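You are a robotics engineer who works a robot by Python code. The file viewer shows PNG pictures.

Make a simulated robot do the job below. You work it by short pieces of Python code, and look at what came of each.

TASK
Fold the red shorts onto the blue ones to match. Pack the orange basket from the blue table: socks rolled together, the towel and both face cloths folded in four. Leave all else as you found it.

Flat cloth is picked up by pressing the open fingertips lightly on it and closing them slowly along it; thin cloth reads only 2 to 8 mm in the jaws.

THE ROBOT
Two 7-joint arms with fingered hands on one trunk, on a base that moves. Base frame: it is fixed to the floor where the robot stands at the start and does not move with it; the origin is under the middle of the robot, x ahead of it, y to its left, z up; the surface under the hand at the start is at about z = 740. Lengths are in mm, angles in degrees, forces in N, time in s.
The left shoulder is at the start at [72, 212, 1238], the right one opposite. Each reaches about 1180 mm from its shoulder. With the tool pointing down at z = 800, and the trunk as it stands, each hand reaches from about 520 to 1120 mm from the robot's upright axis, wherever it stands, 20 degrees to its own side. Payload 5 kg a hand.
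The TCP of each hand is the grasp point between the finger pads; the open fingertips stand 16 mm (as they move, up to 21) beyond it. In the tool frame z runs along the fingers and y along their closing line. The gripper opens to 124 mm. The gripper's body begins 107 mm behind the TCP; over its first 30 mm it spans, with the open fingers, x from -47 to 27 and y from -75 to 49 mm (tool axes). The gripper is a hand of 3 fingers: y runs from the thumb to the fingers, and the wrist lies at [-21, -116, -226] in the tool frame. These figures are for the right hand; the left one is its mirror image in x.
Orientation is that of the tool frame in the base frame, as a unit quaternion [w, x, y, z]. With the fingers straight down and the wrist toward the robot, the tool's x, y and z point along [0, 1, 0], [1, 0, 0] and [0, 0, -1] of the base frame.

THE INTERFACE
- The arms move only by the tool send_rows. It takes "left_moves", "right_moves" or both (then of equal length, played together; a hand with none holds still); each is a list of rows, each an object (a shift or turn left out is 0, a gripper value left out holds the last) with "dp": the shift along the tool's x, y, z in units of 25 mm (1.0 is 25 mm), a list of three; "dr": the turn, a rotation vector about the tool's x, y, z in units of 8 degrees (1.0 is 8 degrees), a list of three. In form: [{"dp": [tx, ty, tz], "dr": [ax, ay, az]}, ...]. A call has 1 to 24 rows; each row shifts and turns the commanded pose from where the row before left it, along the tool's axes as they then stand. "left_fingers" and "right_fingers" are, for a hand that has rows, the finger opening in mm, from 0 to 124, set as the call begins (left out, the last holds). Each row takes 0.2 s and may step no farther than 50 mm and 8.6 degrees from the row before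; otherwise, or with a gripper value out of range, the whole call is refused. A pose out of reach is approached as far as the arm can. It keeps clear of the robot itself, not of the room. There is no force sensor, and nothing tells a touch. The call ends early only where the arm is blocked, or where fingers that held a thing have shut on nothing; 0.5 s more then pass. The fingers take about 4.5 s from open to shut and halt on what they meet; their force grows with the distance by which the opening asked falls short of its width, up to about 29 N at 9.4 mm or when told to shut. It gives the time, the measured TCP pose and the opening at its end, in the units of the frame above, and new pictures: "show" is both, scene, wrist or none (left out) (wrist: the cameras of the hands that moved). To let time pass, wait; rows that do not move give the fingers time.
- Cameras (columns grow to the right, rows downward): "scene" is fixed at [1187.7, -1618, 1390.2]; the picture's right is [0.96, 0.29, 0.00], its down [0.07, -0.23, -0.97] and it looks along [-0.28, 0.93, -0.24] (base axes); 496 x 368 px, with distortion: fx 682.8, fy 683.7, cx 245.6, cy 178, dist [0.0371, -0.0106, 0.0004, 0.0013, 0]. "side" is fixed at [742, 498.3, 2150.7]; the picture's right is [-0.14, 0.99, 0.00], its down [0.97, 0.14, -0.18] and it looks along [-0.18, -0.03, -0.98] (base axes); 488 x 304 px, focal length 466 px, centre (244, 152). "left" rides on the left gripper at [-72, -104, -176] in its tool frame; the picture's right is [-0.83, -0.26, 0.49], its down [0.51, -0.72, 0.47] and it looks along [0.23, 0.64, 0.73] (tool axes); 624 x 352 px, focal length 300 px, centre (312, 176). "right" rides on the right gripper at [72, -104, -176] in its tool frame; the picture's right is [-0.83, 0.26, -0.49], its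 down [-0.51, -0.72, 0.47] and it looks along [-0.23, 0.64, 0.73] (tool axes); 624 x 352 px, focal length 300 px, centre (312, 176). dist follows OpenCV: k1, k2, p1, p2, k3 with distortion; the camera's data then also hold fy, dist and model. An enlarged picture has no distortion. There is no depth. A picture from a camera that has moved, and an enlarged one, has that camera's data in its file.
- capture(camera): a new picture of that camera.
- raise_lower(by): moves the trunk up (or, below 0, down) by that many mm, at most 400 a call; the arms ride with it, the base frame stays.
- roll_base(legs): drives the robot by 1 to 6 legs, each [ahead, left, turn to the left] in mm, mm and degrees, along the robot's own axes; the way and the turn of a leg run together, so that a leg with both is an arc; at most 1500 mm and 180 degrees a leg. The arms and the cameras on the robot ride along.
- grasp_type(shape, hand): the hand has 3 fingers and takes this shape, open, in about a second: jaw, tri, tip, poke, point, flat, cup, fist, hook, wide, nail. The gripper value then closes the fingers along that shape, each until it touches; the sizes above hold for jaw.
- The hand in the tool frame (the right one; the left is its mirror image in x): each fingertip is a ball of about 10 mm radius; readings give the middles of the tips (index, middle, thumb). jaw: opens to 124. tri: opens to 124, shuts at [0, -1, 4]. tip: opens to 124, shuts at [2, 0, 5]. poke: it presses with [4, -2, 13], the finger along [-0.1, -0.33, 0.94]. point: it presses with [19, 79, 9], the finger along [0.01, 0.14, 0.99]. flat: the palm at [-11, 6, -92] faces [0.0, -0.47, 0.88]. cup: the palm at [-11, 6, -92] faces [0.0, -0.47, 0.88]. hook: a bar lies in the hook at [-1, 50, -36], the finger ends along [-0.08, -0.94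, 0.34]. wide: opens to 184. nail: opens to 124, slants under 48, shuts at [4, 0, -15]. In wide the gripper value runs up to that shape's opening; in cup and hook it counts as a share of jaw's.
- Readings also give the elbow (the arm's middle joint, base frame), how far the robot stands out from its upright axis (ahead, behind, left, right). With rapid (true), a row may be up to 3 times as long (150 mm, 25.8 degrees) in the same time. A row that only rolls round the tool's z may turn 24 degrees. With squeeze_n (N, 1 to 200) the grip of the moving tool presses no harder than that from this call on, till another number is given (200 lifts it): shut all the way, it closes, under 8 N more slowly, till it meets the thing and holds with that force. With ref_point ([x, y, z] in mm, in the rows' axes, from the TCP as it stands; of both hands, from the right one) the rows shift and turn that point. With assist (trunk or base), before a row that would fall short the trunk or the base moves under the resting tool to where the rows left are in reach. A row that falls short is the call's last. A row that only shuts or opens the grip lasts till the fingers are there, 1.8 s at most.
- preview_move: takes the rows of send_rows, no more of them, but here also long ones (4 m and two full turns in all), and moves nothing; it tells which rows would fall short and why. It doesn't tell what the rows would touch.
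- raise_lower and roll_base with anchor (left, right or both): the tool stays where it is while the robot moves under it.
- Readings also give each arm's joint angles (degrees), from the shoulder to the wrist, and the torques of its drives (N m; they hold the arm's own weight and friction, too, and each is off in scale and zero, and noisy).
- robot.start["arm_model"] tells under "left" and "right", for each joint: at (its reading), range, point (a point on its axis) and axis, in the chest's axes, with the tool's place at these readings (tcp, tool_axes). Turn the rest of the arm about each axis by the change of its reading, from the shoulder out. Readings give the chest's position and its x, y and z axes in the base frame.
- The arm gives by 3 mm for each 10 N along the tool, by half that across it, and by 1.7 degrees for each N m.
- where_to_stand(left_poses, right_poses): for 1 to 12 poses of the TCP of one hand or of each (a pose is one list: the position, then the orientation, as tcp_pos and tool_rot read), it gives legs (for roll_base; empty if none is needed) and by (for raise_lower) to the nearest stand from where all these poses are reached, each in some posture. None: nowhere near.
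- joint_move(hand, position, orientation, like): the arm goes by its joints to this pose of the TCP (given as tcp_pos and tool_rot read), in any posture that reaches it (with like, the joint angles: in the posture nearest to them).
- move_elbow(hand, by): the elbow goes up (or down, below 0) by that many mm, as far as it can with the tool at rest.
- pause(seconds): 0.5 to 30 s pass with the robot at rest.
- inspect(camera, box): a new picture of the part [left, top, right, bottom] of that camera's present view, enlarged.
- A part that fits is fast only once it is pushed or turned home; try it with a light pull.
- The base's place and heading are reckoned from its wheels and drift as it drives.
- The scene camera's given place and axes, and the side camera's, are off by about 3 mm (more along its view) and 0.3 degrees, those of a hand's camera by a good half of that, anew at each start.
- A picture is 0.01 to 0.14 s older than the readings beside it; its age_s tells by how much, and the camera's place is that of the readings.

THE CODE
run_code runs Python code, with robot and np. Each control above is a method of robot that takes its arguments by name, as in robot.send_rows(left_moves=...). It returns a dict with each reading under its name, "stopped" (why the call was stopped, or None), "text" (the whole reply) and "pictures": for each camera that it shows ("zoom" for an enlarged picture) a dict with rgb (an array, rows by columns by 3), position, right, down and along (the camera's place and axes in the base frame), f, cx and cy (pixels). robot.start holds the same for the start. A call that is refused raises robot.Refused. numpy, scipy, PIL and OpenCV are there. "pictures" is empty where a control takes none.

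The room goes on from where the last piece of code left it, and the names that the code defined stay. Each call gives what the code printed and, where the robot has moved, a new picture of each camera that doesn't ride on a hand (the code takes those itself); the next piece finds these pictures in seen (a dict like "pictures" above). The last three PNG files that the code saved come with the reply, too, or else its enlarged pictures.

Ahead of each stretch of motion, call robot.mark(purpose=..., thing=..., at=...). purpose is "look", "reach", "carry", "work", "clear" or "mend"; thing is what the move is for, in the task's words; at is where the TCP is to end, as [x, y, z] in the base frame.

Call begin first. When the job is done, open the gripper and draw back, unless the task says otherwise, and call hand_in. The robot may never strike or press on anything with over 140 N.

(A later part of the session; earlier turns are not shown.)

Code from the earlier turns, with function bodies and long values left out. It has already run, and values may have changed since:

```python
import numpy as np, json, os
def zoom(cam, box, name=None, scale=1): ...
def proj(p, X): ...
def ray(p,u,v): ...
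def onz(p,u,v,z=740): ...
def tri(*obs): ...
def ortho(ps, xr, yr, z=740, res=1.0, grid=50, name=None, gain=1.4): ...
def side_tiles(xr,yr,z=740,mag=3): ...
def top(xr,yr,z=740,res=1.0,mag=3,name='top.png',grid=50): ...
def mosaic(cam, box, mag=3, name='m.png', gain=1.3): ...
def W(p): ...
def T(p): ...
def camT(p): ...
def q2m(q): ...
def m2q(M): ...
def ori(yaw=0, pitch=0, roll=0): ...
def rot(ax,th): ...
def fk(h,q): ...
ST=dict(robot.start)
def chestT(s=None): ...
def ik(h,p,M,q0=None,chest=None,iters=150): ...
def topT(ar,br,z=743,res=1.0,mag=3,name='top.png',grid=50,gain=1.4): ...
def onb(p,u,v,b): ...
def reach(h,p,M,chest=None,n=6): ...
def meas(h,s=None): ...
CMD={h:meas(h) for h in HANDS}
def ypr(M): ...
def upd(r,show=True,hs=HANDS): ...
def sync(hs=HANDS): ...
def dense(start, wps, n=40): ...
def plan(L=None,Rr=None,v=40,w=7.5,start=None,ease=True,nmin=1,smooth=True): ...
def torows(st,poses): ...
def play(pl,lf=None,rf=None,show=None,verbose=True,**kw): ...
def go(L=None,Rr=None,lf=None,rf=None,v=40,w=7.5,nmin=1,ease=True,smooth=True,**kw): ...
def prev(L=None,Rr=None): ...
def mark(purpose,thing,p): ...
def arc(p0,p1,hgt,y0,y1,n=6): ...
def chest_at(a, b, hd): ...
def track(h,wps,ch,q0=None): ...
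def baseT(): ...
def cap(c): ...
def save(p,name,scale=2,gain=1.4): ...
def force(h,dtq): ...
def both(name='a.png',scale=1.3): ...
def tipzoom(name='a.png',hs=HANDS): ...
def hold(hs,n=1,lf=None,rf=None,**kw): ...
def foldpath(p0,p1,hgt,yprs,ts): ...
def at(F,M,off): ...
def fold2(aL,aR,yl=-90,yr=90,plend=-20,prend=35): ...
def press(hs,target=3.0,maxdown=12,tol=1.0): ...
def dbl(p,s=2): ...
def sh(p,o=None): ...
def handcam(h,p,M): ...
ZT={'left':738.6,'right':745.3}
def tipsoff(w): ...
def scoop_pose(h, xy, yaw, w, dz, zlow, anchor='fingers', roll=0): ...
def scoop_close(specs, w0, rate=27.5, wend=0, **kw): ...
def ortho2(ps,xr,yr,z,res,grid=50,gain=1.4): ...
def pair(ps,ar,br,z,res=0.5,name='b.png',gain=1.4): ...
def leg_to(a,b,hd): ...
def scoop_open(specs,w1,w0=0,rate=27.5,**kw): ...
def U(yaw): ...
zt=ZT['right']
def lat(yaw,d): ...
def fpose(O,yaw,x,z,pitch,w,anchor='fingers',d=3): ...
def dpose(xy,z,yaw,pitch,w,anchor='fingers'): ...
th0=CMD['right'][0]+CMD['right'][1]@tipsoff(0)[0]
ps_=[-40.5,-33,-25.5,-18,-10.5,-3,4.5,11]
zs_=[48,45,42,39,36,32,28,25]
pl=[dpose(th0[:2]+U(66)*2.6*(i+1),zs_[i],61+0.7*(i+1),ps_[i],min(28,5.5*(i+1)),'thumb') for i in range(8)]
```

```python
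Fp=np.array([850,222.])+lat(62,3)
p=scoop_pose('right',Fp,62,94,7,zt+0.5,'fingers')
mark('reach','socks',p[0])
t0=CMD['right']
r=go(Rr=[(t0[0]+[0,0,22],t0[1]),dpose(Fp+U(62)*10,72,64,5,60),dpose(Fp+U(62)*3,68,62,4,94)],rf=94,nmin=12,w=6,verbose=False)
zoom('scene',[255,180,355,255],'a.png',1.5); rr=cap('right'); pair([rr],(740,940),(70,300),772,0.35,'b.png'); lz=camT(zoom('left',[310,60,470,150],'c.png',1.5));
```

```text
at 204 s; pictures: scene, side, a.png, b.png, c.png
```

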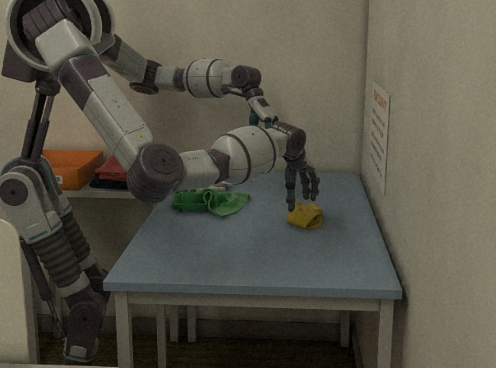

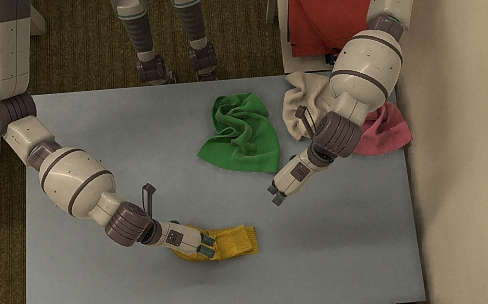

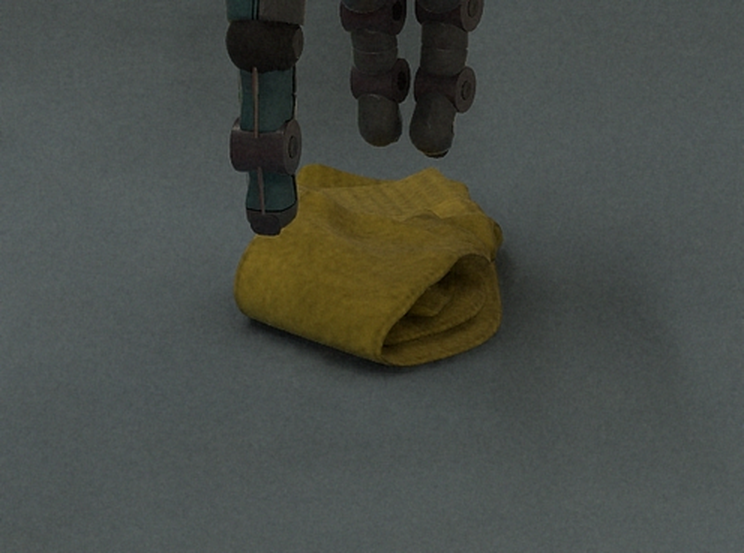

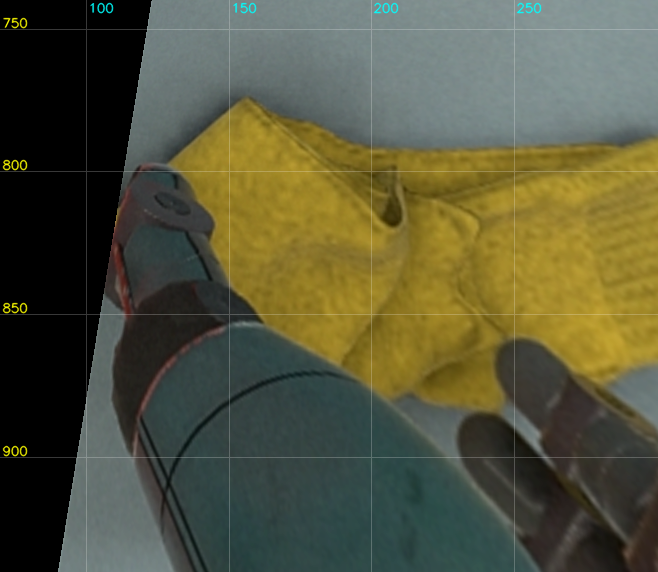

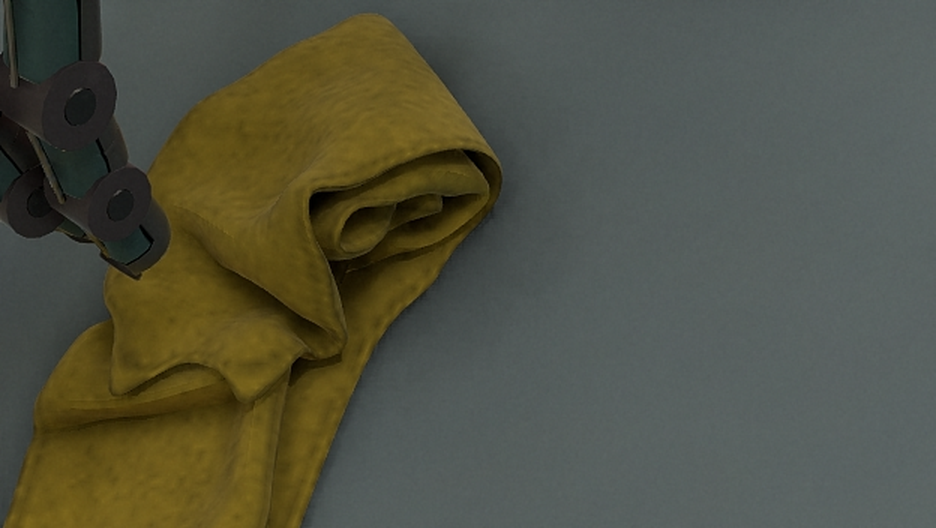

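```python
def two(Tp,Fq):
    # pose and opening from the wanted thumb and finger tip centres (a,b,height over the table)
    Tp=np.array(Tp,float); Fq=np.array(Fq,float); d=Fq-Tp; L=np.linalg.norm(d); w=L-20.5
    yaw=np.degrees(np.arctan2(d[1],d[0])); pitch=np.degrees(np.arcsin(d[2]/L)+np.arctan2(1.5,L))
    return dpose(Tp[:2],Tp[2],yaw,pitch,w,'thumb'),w
def twopath(T0,F0,T1,F1,rate=27.5,nmin=1):
    w0=two(T0,F0)[1]; w1=two(T1,F1)[1]; n=max(nmin,int(np.ceil(abs(w1-w0)/rate/0.2)))
    T0,F0,T1,F1=[np.array(x,float) for x in (T0,F0,T1,F1)]
    return [two(T0+(T1-T0)*k,F0+(F1-F0)*k)[0] for k in np.arange(1,n+1)/n],w1
T0=(806,133,42); F0=(857,257,25); T1=(810,142,40); F1=(834,196,23)
p,w=two(T0,F0); print(w,ypr(p[1]))
mark('work','socks',p[0])
r=go(Rr=[(p[0]+[0,0,28],p[1]),p],rf=float(w),v=8,w=5,nmin=6,verbose=False)
pl,w=twopath(T0,F0,T1,F1)
r=play({'right':pl},rf=float(w))
zoom('scene',[255,180,355,255],'a.png',1.5); lz=camT(zoom('left',[310,60,470,150],'c.png',1.5)); tipzoom('b.png',('right',));
```

```text
114.65176654413364 [67.6 -6.6  0. ]
R p=[822.5 171.1 780.1] ypr=[ 66.2 -14.7  -0.4] err=[-0.3  0.4 -0.6] w=27.6 tips=[[9.4, 20.5, 3.7], [-15.3, 20.2, 3.8], [-0.1, -24.8, 3.2]] elb=[ 513. -207. 1020.]
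t 208.6 stopped: None
at 209 s; pictures: scene, side, a.png, c.png, b.png
```

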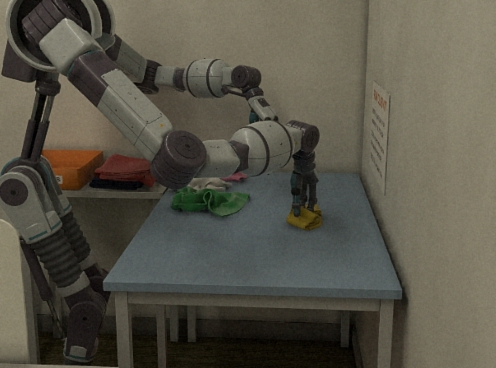

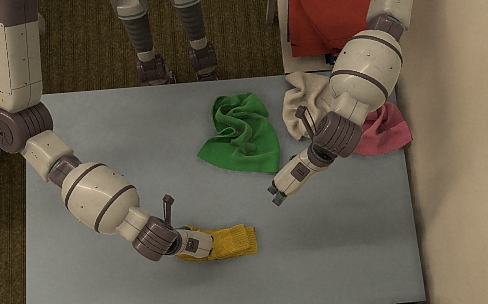

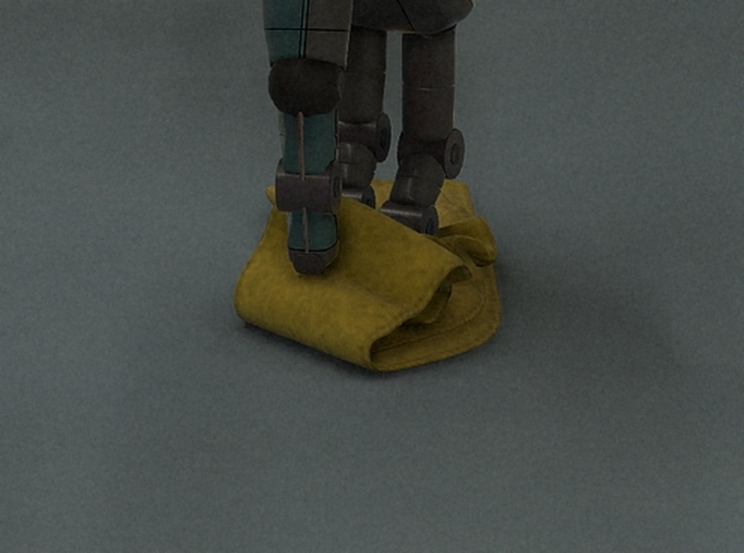

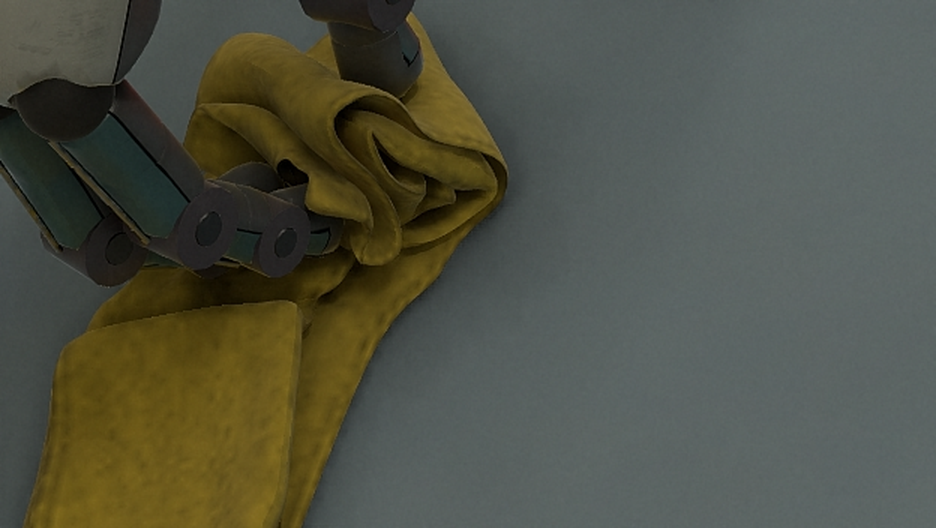

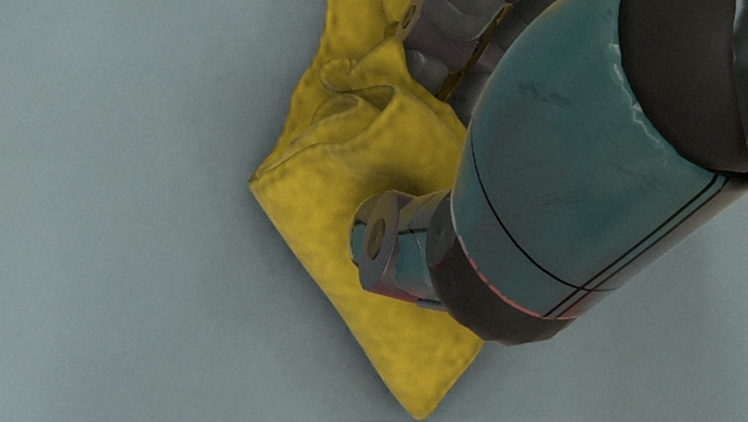

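```python
def tipsnow(h='right'):
    p,M=meas(h); t=np.array(ST[h+'_fingertips']); W_=p+t@M.T-[0,0,ZT[h]]; return W_[2],W_[:2].mean(0)
Tn,Fn=tipsnow(); print(Tn,Fn)
T0=Tn; F0=(836,190,23); T1=(824,178,46); F1=(852,240,27); T2=(835,210,42); F2=(860,275,40)
w0=27.6
pl=[]
for k in np.arange(1,9)/8:
    Tk=np.array(T0)*(1-k)+np.array(T1)*k; wk=min(52,w0+5.5*8*k)
    pl.append(dpose(Tk[:2],Tk[2],66.5,-15+2*k,wk,'thumb'))
r=play({'right':pl},rf=52,verbose=False)
r=go(Rr=[dpose((830,195),46,68,-8,52,'thumb'),dpose((836,212),41,70,2,52,'thumb')],v=6,w=4)
zoom('scene',[255,180,355,255],'a.png',1.5); lz=camT(zoom('left',[300,70,460,160],'c.png',1.5)); tipzoom('b.png',('right',));
```

```text
[812.6 148.3  38. ] [832.7 187.   26. ]
R p=[847.9 247.5 790.9] ypr=[70.2  2.  -0.1] err=[-0.7  0.9 -0.2] w=50.8 tips=[[8.3, 34.9, 5.8], [-14.7, 35.3, 4.6], [0.2, -36.8, 4.5]] elb=[ 503. -180. 1001.]
t 212.6 stopped: None
at 213 s; pictures: scene, side, a.png, c.png, b.png
```

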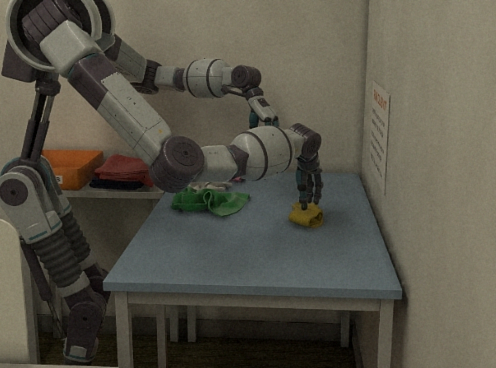

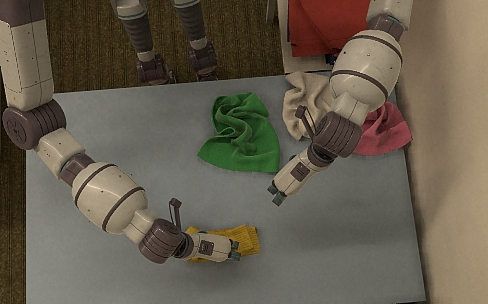

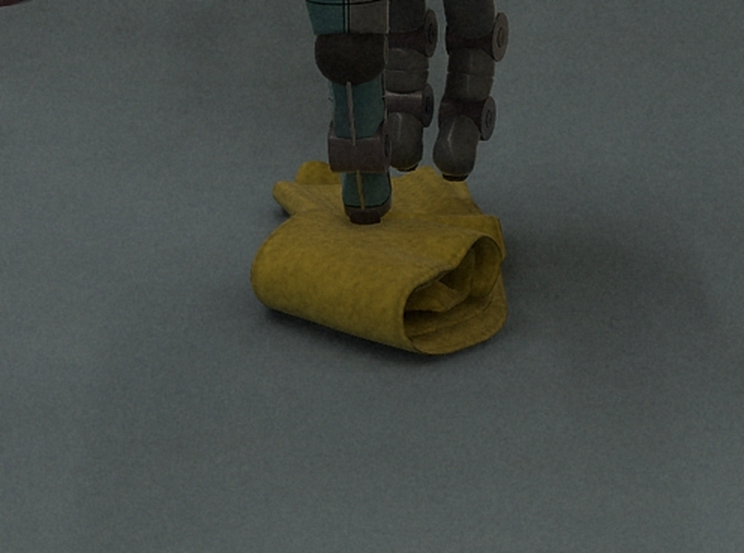

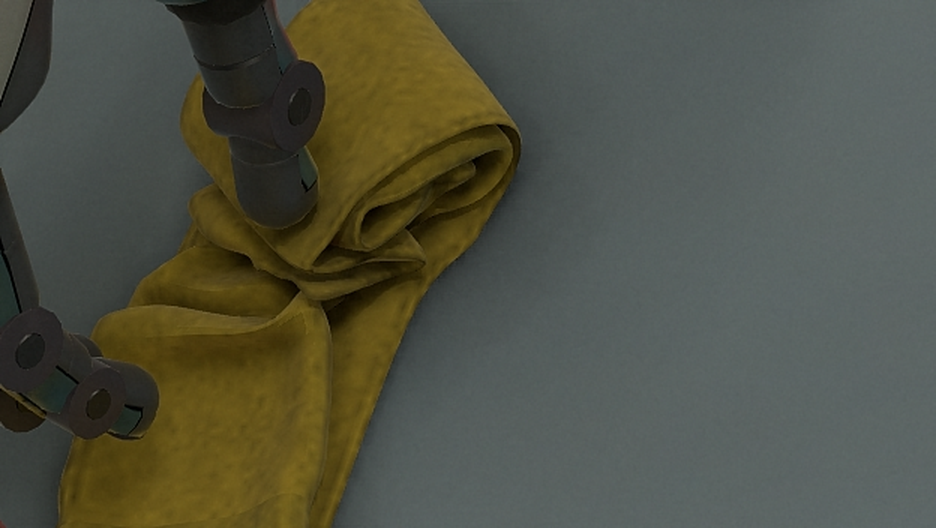

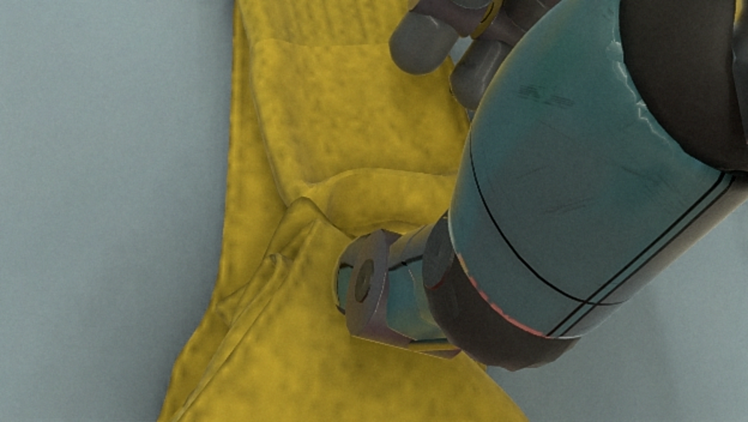

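```python
mark('reach','socks',[818,150,815])
r=go(Rr=[dpose((836,212),62,70,2,52,'thumb'),dpose((820,160),74,66,4,52,'thumb'),dpose((805,120),66,62,8,52,'thumb')],v=16,w=5)
zoom('scene',[255,180,355,255],'a.png',1.5); lz=camT(zoom('left',[300,60,480,162],'c.png',1.5)); rr=cap('right'); pair([rr,lz],(740,940),(100,380),[770,763],0.45,'b.png')
```

```text
R p=[821.9 152.2 819.9] ypr=[62.   8.2 -0.2] err=[-0.1  0.3 -0. ] w=50.8 tips=[[8.3, 34.9, 5.8], [-14.7, 35.3, 4.6], [0.2, -36.8, 4.5]] elb=[ 444. -284.  995.]
t 215.7 stopped: None
at 216 s; pictures: scene, side, a.png, c.png, b.png
```

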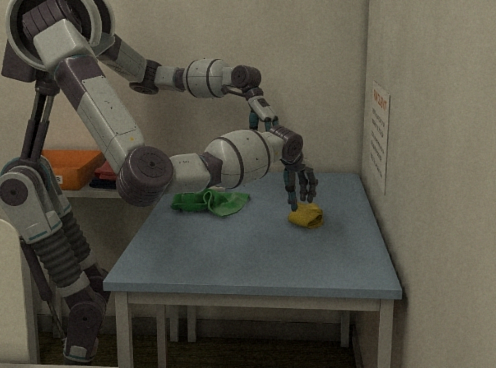

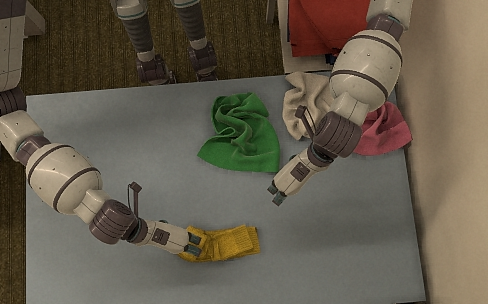

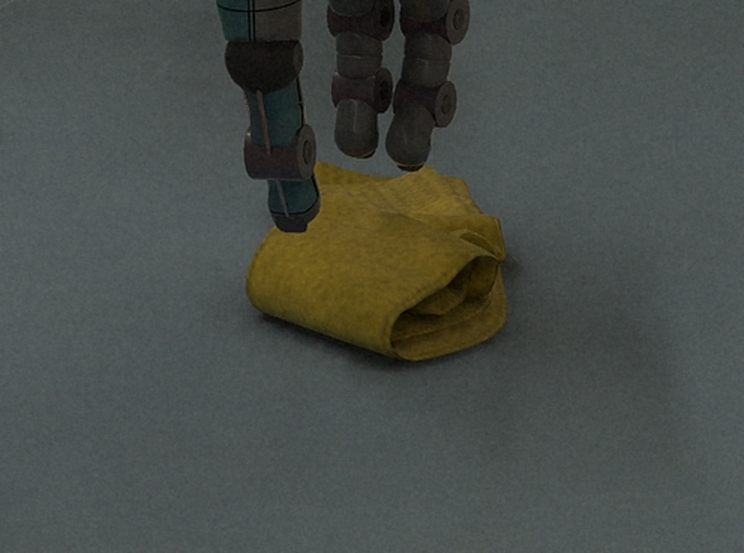

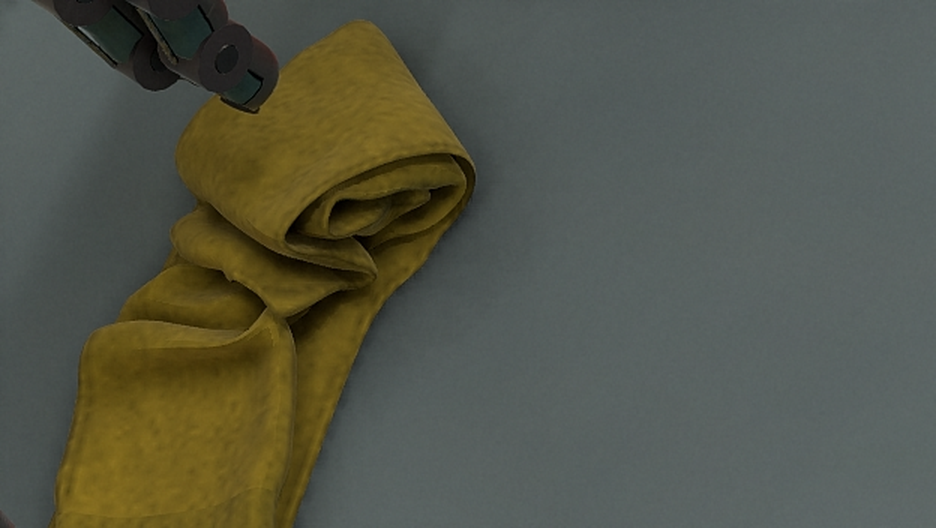

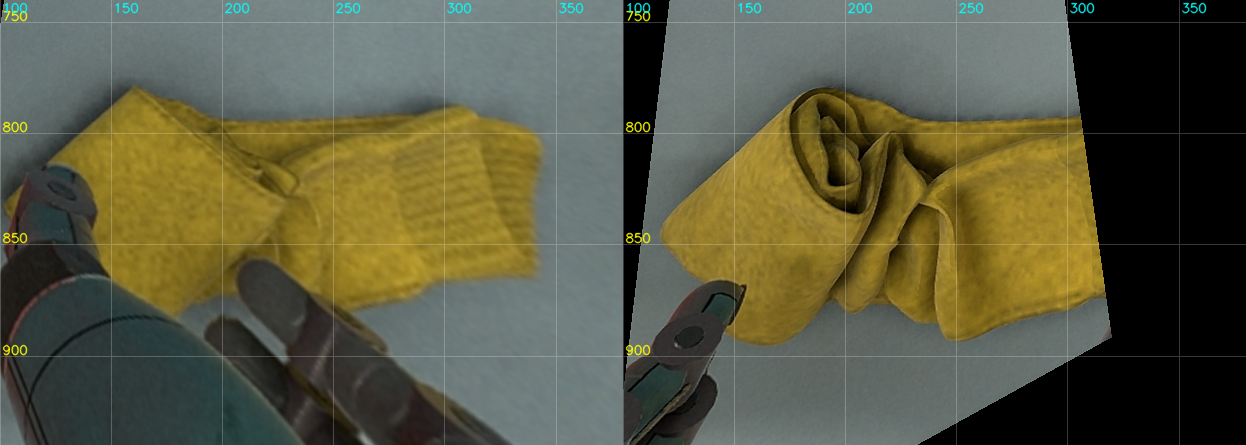

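```python
Fp=np.array([807,132.])+U(45)*38+lat(45,3)
p=scoop_pose('right',Fp,45,38,8,zt-1,'fingers')
mark('reach','socks',p[0])
r=go(Rr=[dpose(Fp+U(45)*2,62,50,8,44),dpose(Fp-U(45)*2,42,45,9,38),p],rf=38,v=9,w=5,verbose=False)
zoom('scene',[255,180,355,255],'a.png',1.4);
mark('work','socks',[842,258,800])
r=scoop_close({'right':dict(xy=Fp,yaw=45,dz=7,zlow=zt,anchor='fingers')},38,wend=0)
r=go(Rr=[dpose(Fp+U(45)*5,40,48,12,0),dpose((843,188),68,60,-12,0),dpose((846,222),76,74,-34,0)],v=10,w=7.5)
zoom('scene',[255,175,355,250],'b.png',1.4); lz=camT(zoom('left',[290,60,470,162],'c.png',1.5));
```

```text
R p=[823.6 153.8 767. ] ypr=[45.1 24.6 -0.2] err=[-0.6  0.4  4. ] w=0.0 tips=[[7.9, 9.3, 6.2], [-15.9, 5.3, 6.1], [0.2, -11.7, 4.6]] elb=[ 357. -285.  942.]
t 220.0 stopped: None
R p=[844.8 217.7 831.6] ypr=[ 74.1 -34.   -0.2] err=[0.2 0.6 0.8] w=0.0 tips=[[10.7, 6.3, 5.4], [-16.2, 1.6, 4.3], [1.1, -8.3, 4.3]] elb=[ 579.  -90. 1080.]
t 223.3 stopped: None
at 224 s; pictures: scene, side, a.png, b.png, c.png
```

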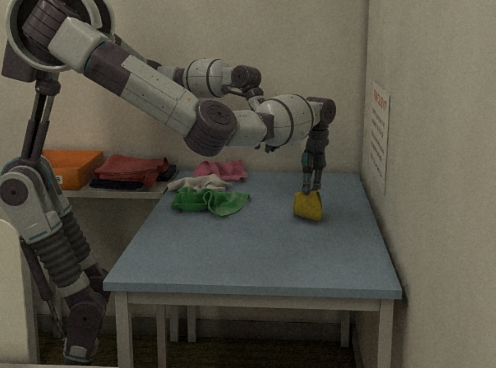

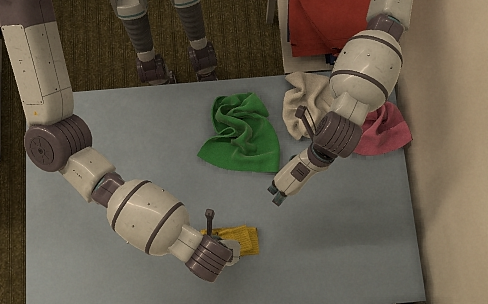

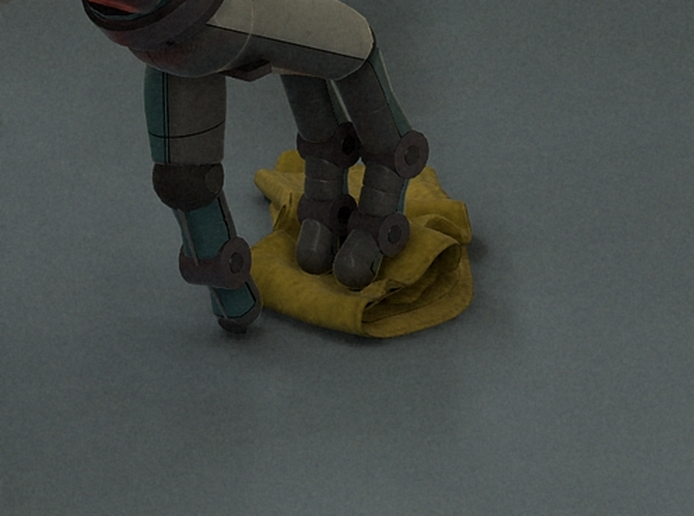

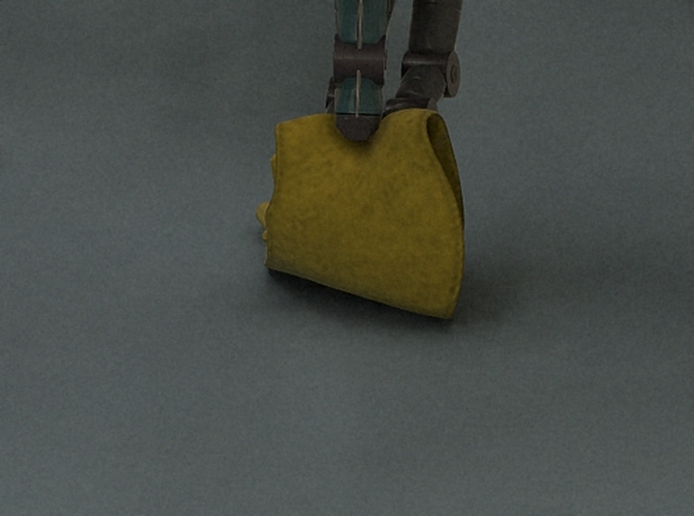

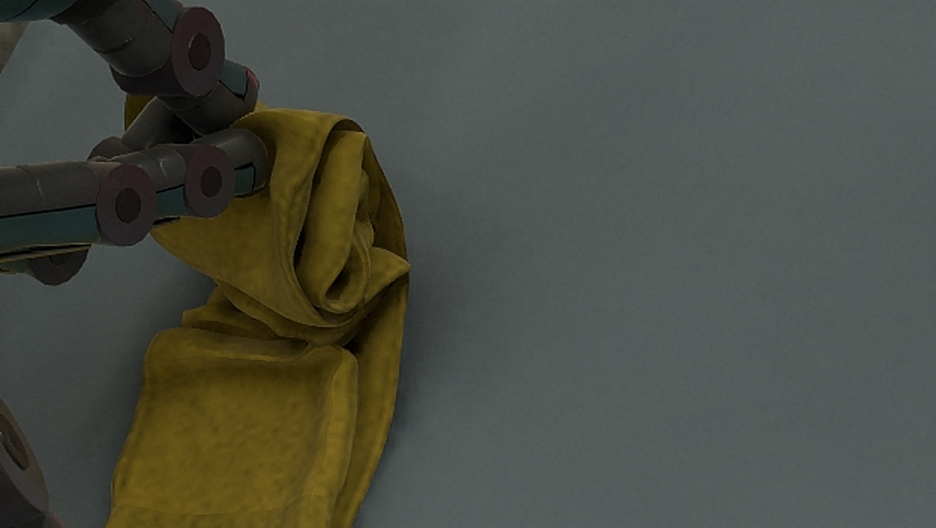

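```python
r=go(Rr=[dpose((844,255),70,84,-40,0),dpose((840,284),50,91,-40,0),dpose((839,293),40,92,-38,0)],v=9,w=6,verbose=False)
zoom('scene',[255,175,355,250],'a.png',1.4);
Tn,Fn=tipsnow(); print(Tn,Fn)
ps_=[-31,-24,-17,-10,-3,4,10]; zs_=np.linspace(Tn[2],30,8)[1:]
pl=[dpose(Tn[:2]+U(92)*1.5*(i+1),zs_[i],92,ps_[i],min(30,5.5*(i+1)),'thumb') for i in range(7)]
r=play({'right':pl},rf=30)
zoom('scene',[255,175,355,250],'b.png',1.4); lz=camT(zoom('left',[280,90,460,192],'c.png',1.5));
```

```text
[839.1 281.3  50.6] [841.4 289.8  42.9]
R p=[836.3 317.9 782.5] ypr=[92.1  9.9 -0. ] err=[-1.6  1.2 -0.8] w=28.5 tips=[[8.0, 25.0, 5.3], [-16.0, 24.3, 5.1], [0.3, -25.8, 3.7]] elb=[ 515. -108. 1001.]
t 230.1 stopped: None
at 230 s; pictures: scene, side, a.png, b.png, c.png
```

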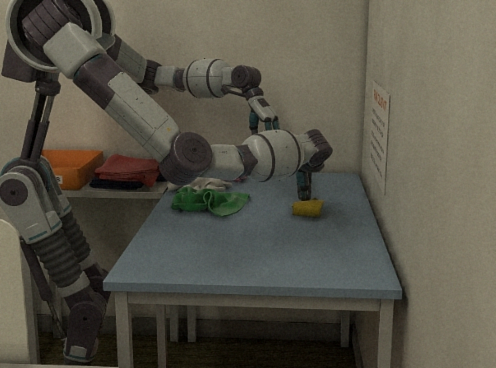

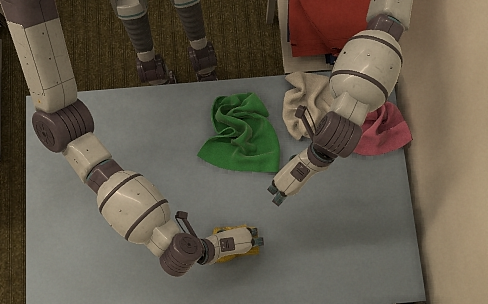

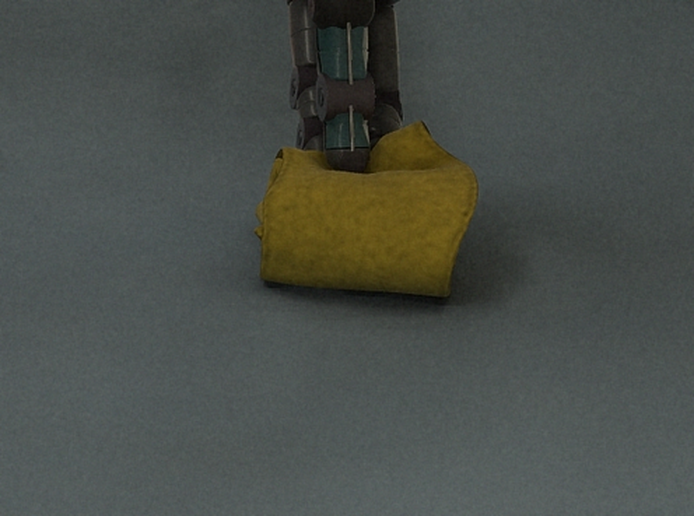

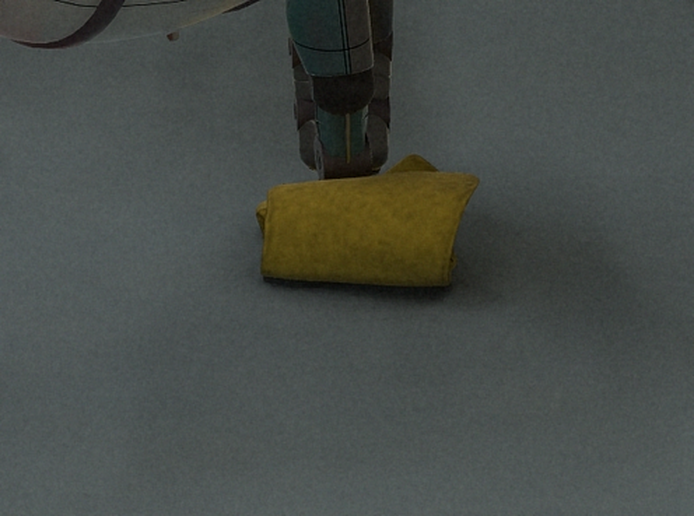

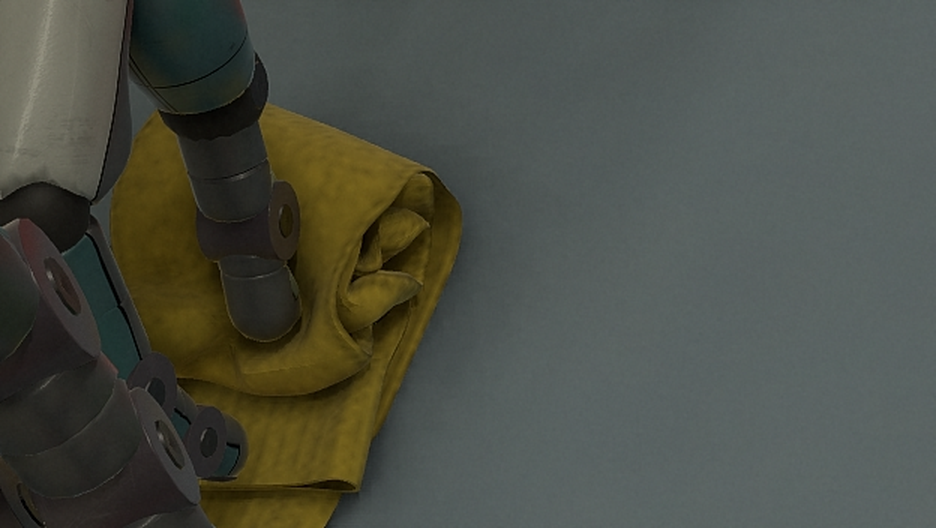

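```python
mark('reach','socks',[838,222,820])
r=go(Rr=[dpose((838,292),56,92,8,32,'thumb'),dpose((838,250),78,91,8,36,'thumb'),dpose((838,196),68,90,10,40,'thumb')],rf=40,v=18,w=5)
zoom('scene',[255,175,355,250],'a.png',1.4); lz=camT(zoom('left',[270,80,470,193],'c.png',1.5)); rr=cap('right'); pair([rr,lz],(750,940),(170,400),[772,765],0.4,'b.png')
```

```text
R p=[837.7 226.7 822.5] ypr=[90.1  9.9  0. ] err=[-0.3  0.8  0.4] w=38.1 tips=[[8.2, 29.5, 4.8], [-15.4, 29.3, 5.0], [0.3, -31.0, 4.1]] elb=[ 503. -189. 1004.]
t 233.1 stopped: None
at 233 s; pictures: scene, side, a.png, c.png, b.png
```

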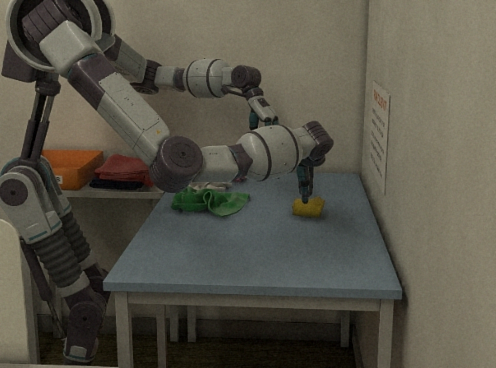

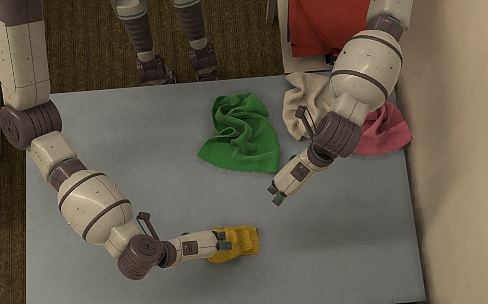

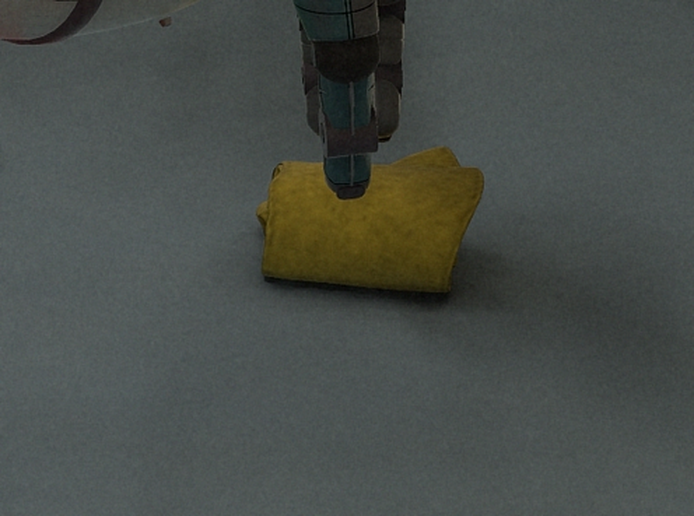

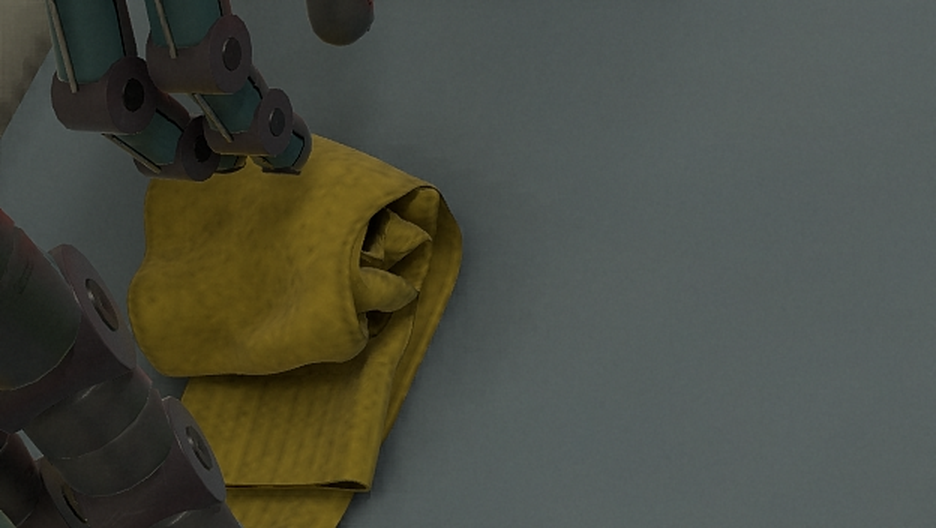

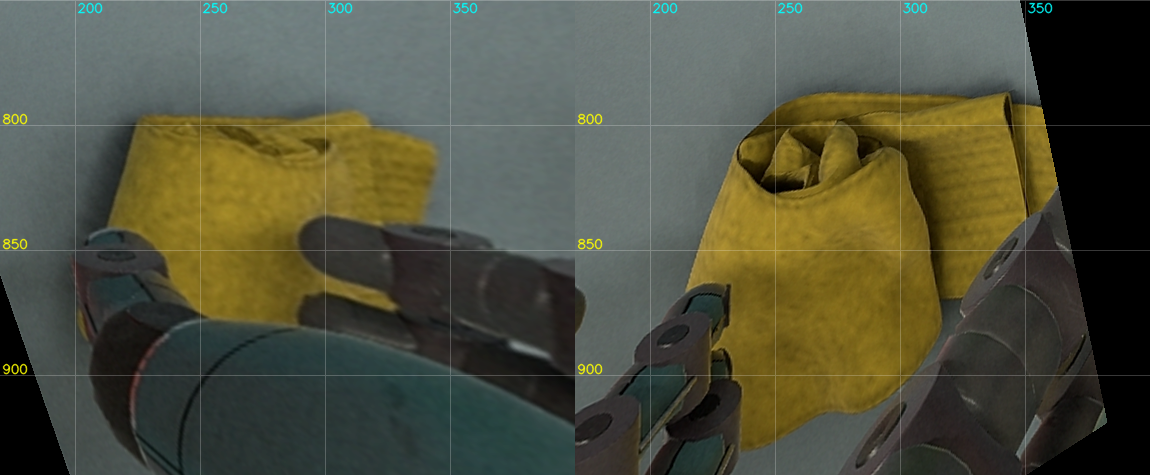

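```python
Fp=np.array([839,214.])+U(78)*36+lat(78,3)
p=scoop_pose('right',Fp,78,38,8,zt-1,'fingers')
carry=[dpose(Fp+U(80)*5,42,80,12,0),dpose((842,285),76,84,-6,0),dpose((836,325),86,87,-20,0),dpose((828,362),70,88,-24,0),dpose((824,384),46,88,-22,0)]
r=prev(None,[p]+carry)
l_=CMD['left']
if 'short' not in r['text']:
    mark('reach','socks',p[0])
    r=go(L=[(l_[0]+[0,12,0],None),(l_[0]+[0,28,0],None),([700,500,920],None)],Rr=[dpose(Fp+U(78)*4,68,82,9,40),dpose(Fp-U(78)*2,45,78,9,38),p],rf=38,v=9,w=5,verbose=False)
    mark('work','socks',carry[-1][0])
    r=scoop_close({'right':dict(xy=Fp,yaw=78,dz=7,zlow=zt,anchor='fingers')},38,wend=0)
    r=go(Rr=carry[:3],v=10,w=7.5)
    zoom('scene',[255,170,355,245],'b.png',1.4); lz=camT(zoom('left',[290,60,510,184],'c.png',1.5));
```

```text
every row is in reach
right fingertips at the last pose, as now bent (base frame): [[704.0, 577.0, 783.0], [728.0, 581.0, 784.0], [723.0, 523.0, 807.0]]
R p=[841.7 238.7 771.1] ypr=[78.1 25.  -0.2] err=[ 0.3 -0.7  8.1] w=4.0 tips=[[8.2, 9.8, 5.3], [-15.3, 11.4, 4.3], [-0.1, -12.8, 2.9]] elb=[ 440. -187.  952.]
t 238.3 stopped: None
R p=[835.3 317.9 840.3] ypr=[ 87.2 -20.1  -0. ] err=[-0.3  0.1  1.1] w=0.0 tips=[[5.4, 7.5, 2.8], [-14.7, 8.6, 3.3], [-2.7, -11.0, 3.4]] elb=[ 573.  -54. 1071.]
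t 242.0 stopped: None
at 244 s; pictures: scene, side, b.png, c.png
```

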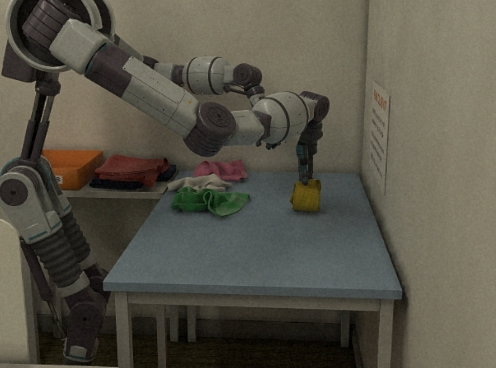

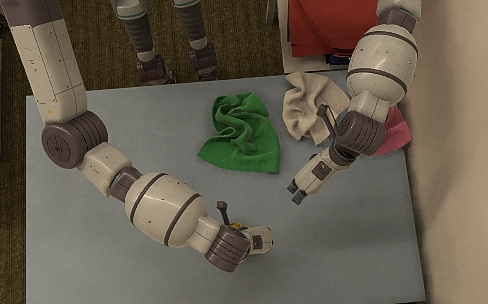

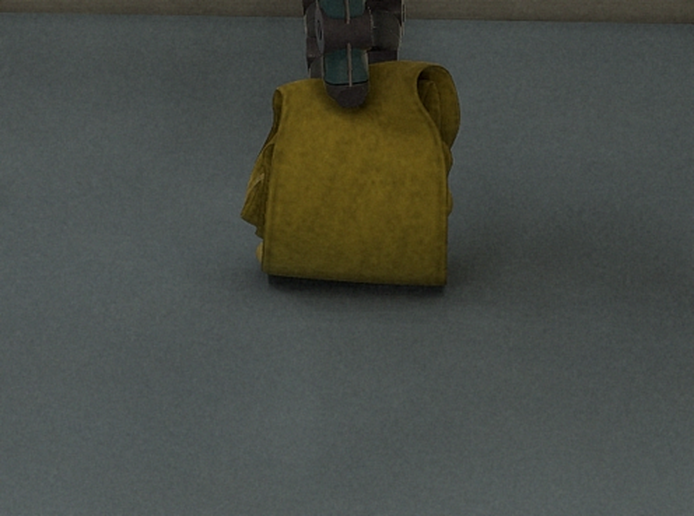

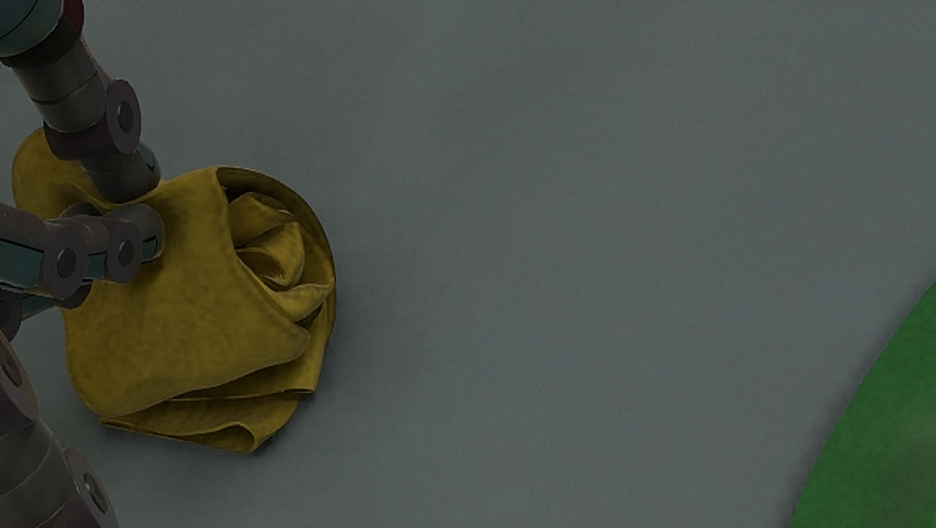

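```python
r=go(Rr=[dpose((830,356),74,88,-24,0),dpose((826,378),52,88,-22,0)],v=8,w=6,verbose=False)
Tn,Fn=tipsnow(); print(Tn,Fn)
ps_=[-16,-10,-4,2,7,10]; zs_=np.linspace(Tn[2],42,7)[1:]
pl=[dpose(Tn[:2]+U(88)*1.0*(i+1),zs_[i],88,ps_[i],min(30,5.5*(i+1)),'thumb') for i in range(6)]
r=play({'right':pl},rf=30)
zoom('scene',[255,170,355,245],'b.png',1.4); lz=camT(zoom('left',[290,80,510,204],'c.png',1.5)); tipzoom('a.png',('right',));
```

```text
[827.  360.4  61.2] [829.9 378.1  54.1]
R p=[827.7 391.9 796. ] ypr=[88.3  9.9 -0.1] err=[-0.4  0.5  0.7] w=30.1 tips=[[8.5, 24.4, 5.0], [-15.6, 25.1, 5.1], [0.4, -26.1, 4.7]] elb=[ 518.  -62. 1005.]
t 251.5 stopped: None
at 252 s; pictures: scene, side, b.png, c.png, a.png
```

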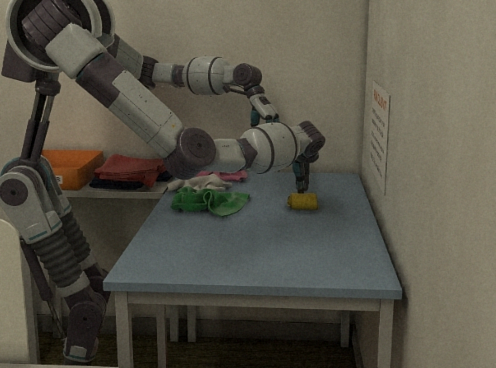

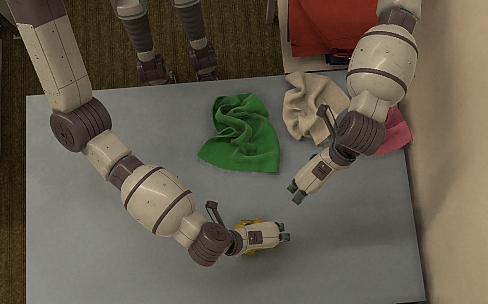

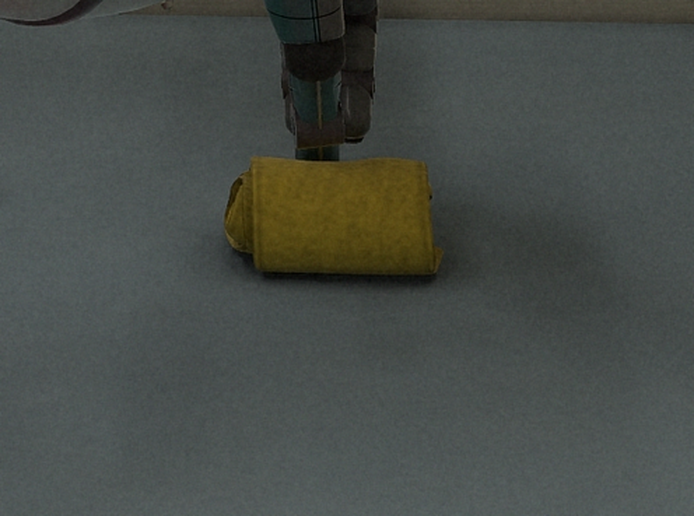

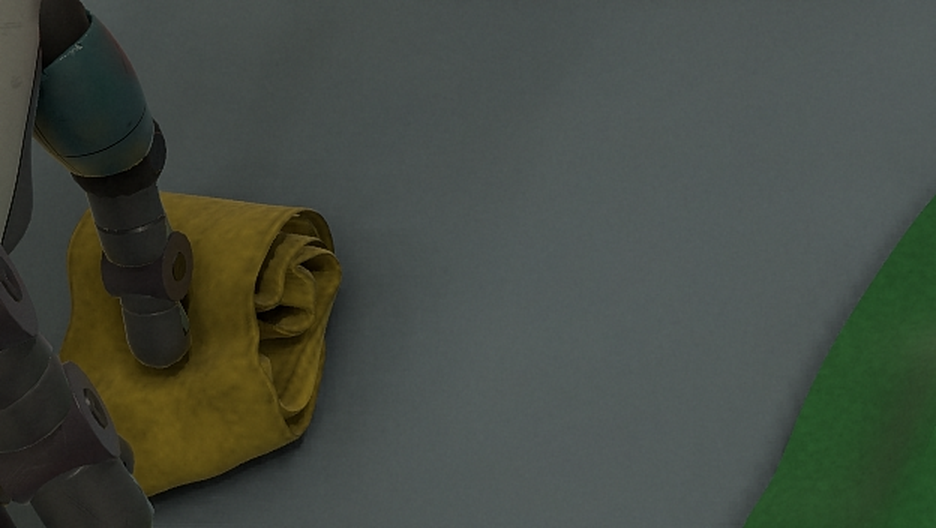

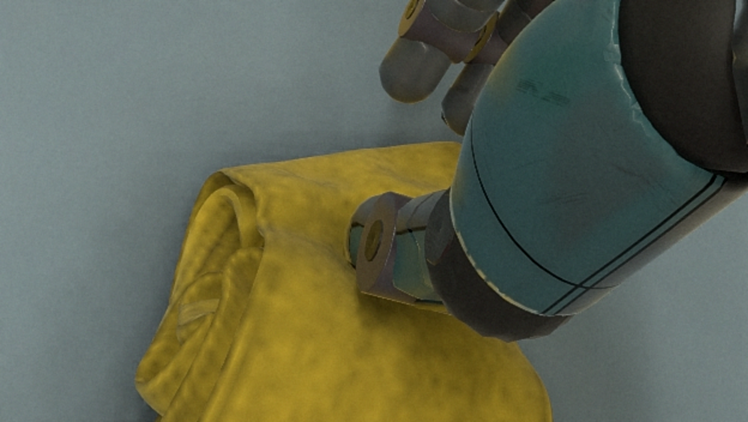

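```python
mark('reach','socks',[822,358,850])
Rp=[(CMD['right'][0]+[0,-2,35],None),([760,200,890],ori(70,5)),([640,0,920],ori(45,0))]
Lp=[([700,502,921],None),([765,450,905],ori(-65)),([820,362,855],ori(-88))]
r=go(L=Lp,Rr=Rp,lf=124,v=40)
l=cap('left'); pair([l],(740,920),(260,470),768,0.35,'b.png'); zoom('scene',[255,160,355,235],'a.png',1.4);
for yaw in (0,45,90,135,180):
    for xy in ((-165,595),(-100,735),(-40,570)):
        q,ep,er,pts=reach('left',[xy[0],xy[1],790],ori(yaw)); print(yaw,xy,int(ep),int(er),q.round(),pts[3].round())
```

```text
L p=[819.7 362.6 855.1] ypr=[-87.9   0.1   0.2] err=[-0.3  0.6  0.1] w=120.9 tips=[[-9.4, 69.4, 5.1], [16.1, 70.7, 4.5], [0.3, -73.2, 2.1]] elb=[ 413.  609. 1087.]
R p=[639.6   0.8 921.1] ypr=[45. -0.  0.] err=[-0.4  0.8  1.1] w=29.8 tips=[[8.5, 24.4, 5.0], [-15.6, 25.1, 5.1], [0.4, -26.1, 4.7]] elb=[ 314. -443. 1049.]
t 255.8 stopped: None
0 (-165, 595) 0 0 [-66.  -5.  54. 111. 110. -57. -97.] [-352.  246. 1247.]
0 (-100, 735) 0 0 [  11.   99. -119.  104.   82.   69.  -11.] [  25.  802. 1385.]
0 (-40, 570) 0 0 [-66.  -2.  47. 125.  97. -46. -80.] [-356.  270. 1245.]
45 (-165, 595) 0 0 [-66.  83. -52. 119. -68. -88. 172.] [ -45.  785. 1304.]
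45 (-100, 735) 0 0 [-66.   5.  51. 115.  84. -25. -30.] [-361.  329. 1249.]
45 (-40, 570) 0 0 [ -9.  90. -99. 132. -58. -87. 163.] [  17.  801. 1305.]
90 (-165, 595) 0 0 [-66. -20.  46. 129.  21. -30.  45.] [-312.  124. 1248.]
90 (-100, 735) 0 0 [-50.  -8.  59. 125.  26. -48.  40.] [-306.  231. 1123.]
90 (-40, 570) 0 0 [-60. -20.  38. 140.   2. -44.  57.] [-299.  127. 1196.]
135 (-165, 595) 0 0 [  -2.   91. -101.  135.   -5.  -74. -134.] [  23.  803. 1313.]
135 (-100, 735) 0 0 [  11.  104. -100.  128.    9.  -54. -150.] [  40.  799. 1422.]
135 (-40, 570) 0 0 [   9.   91.  -94.  143.   12.  -82. -146.] [  32.  804. 1310.]
180 (-165, 595) 0 0 [   2.   99.  -96.  133.   25.  -42. -119.] [  44.  805. 1382.]
180 (-100, 735) 0 0 [  10.  108.  -91.  122.   59.  -36. -154.] [  50.  795. 1450.]
180 (-40, 570) 0 0 [   8.   99.  -83.  139.   45.  -56. -129.] [  47.  806. 1375.]
at 256 s; pictures: scene, side, b.png, a.png
```

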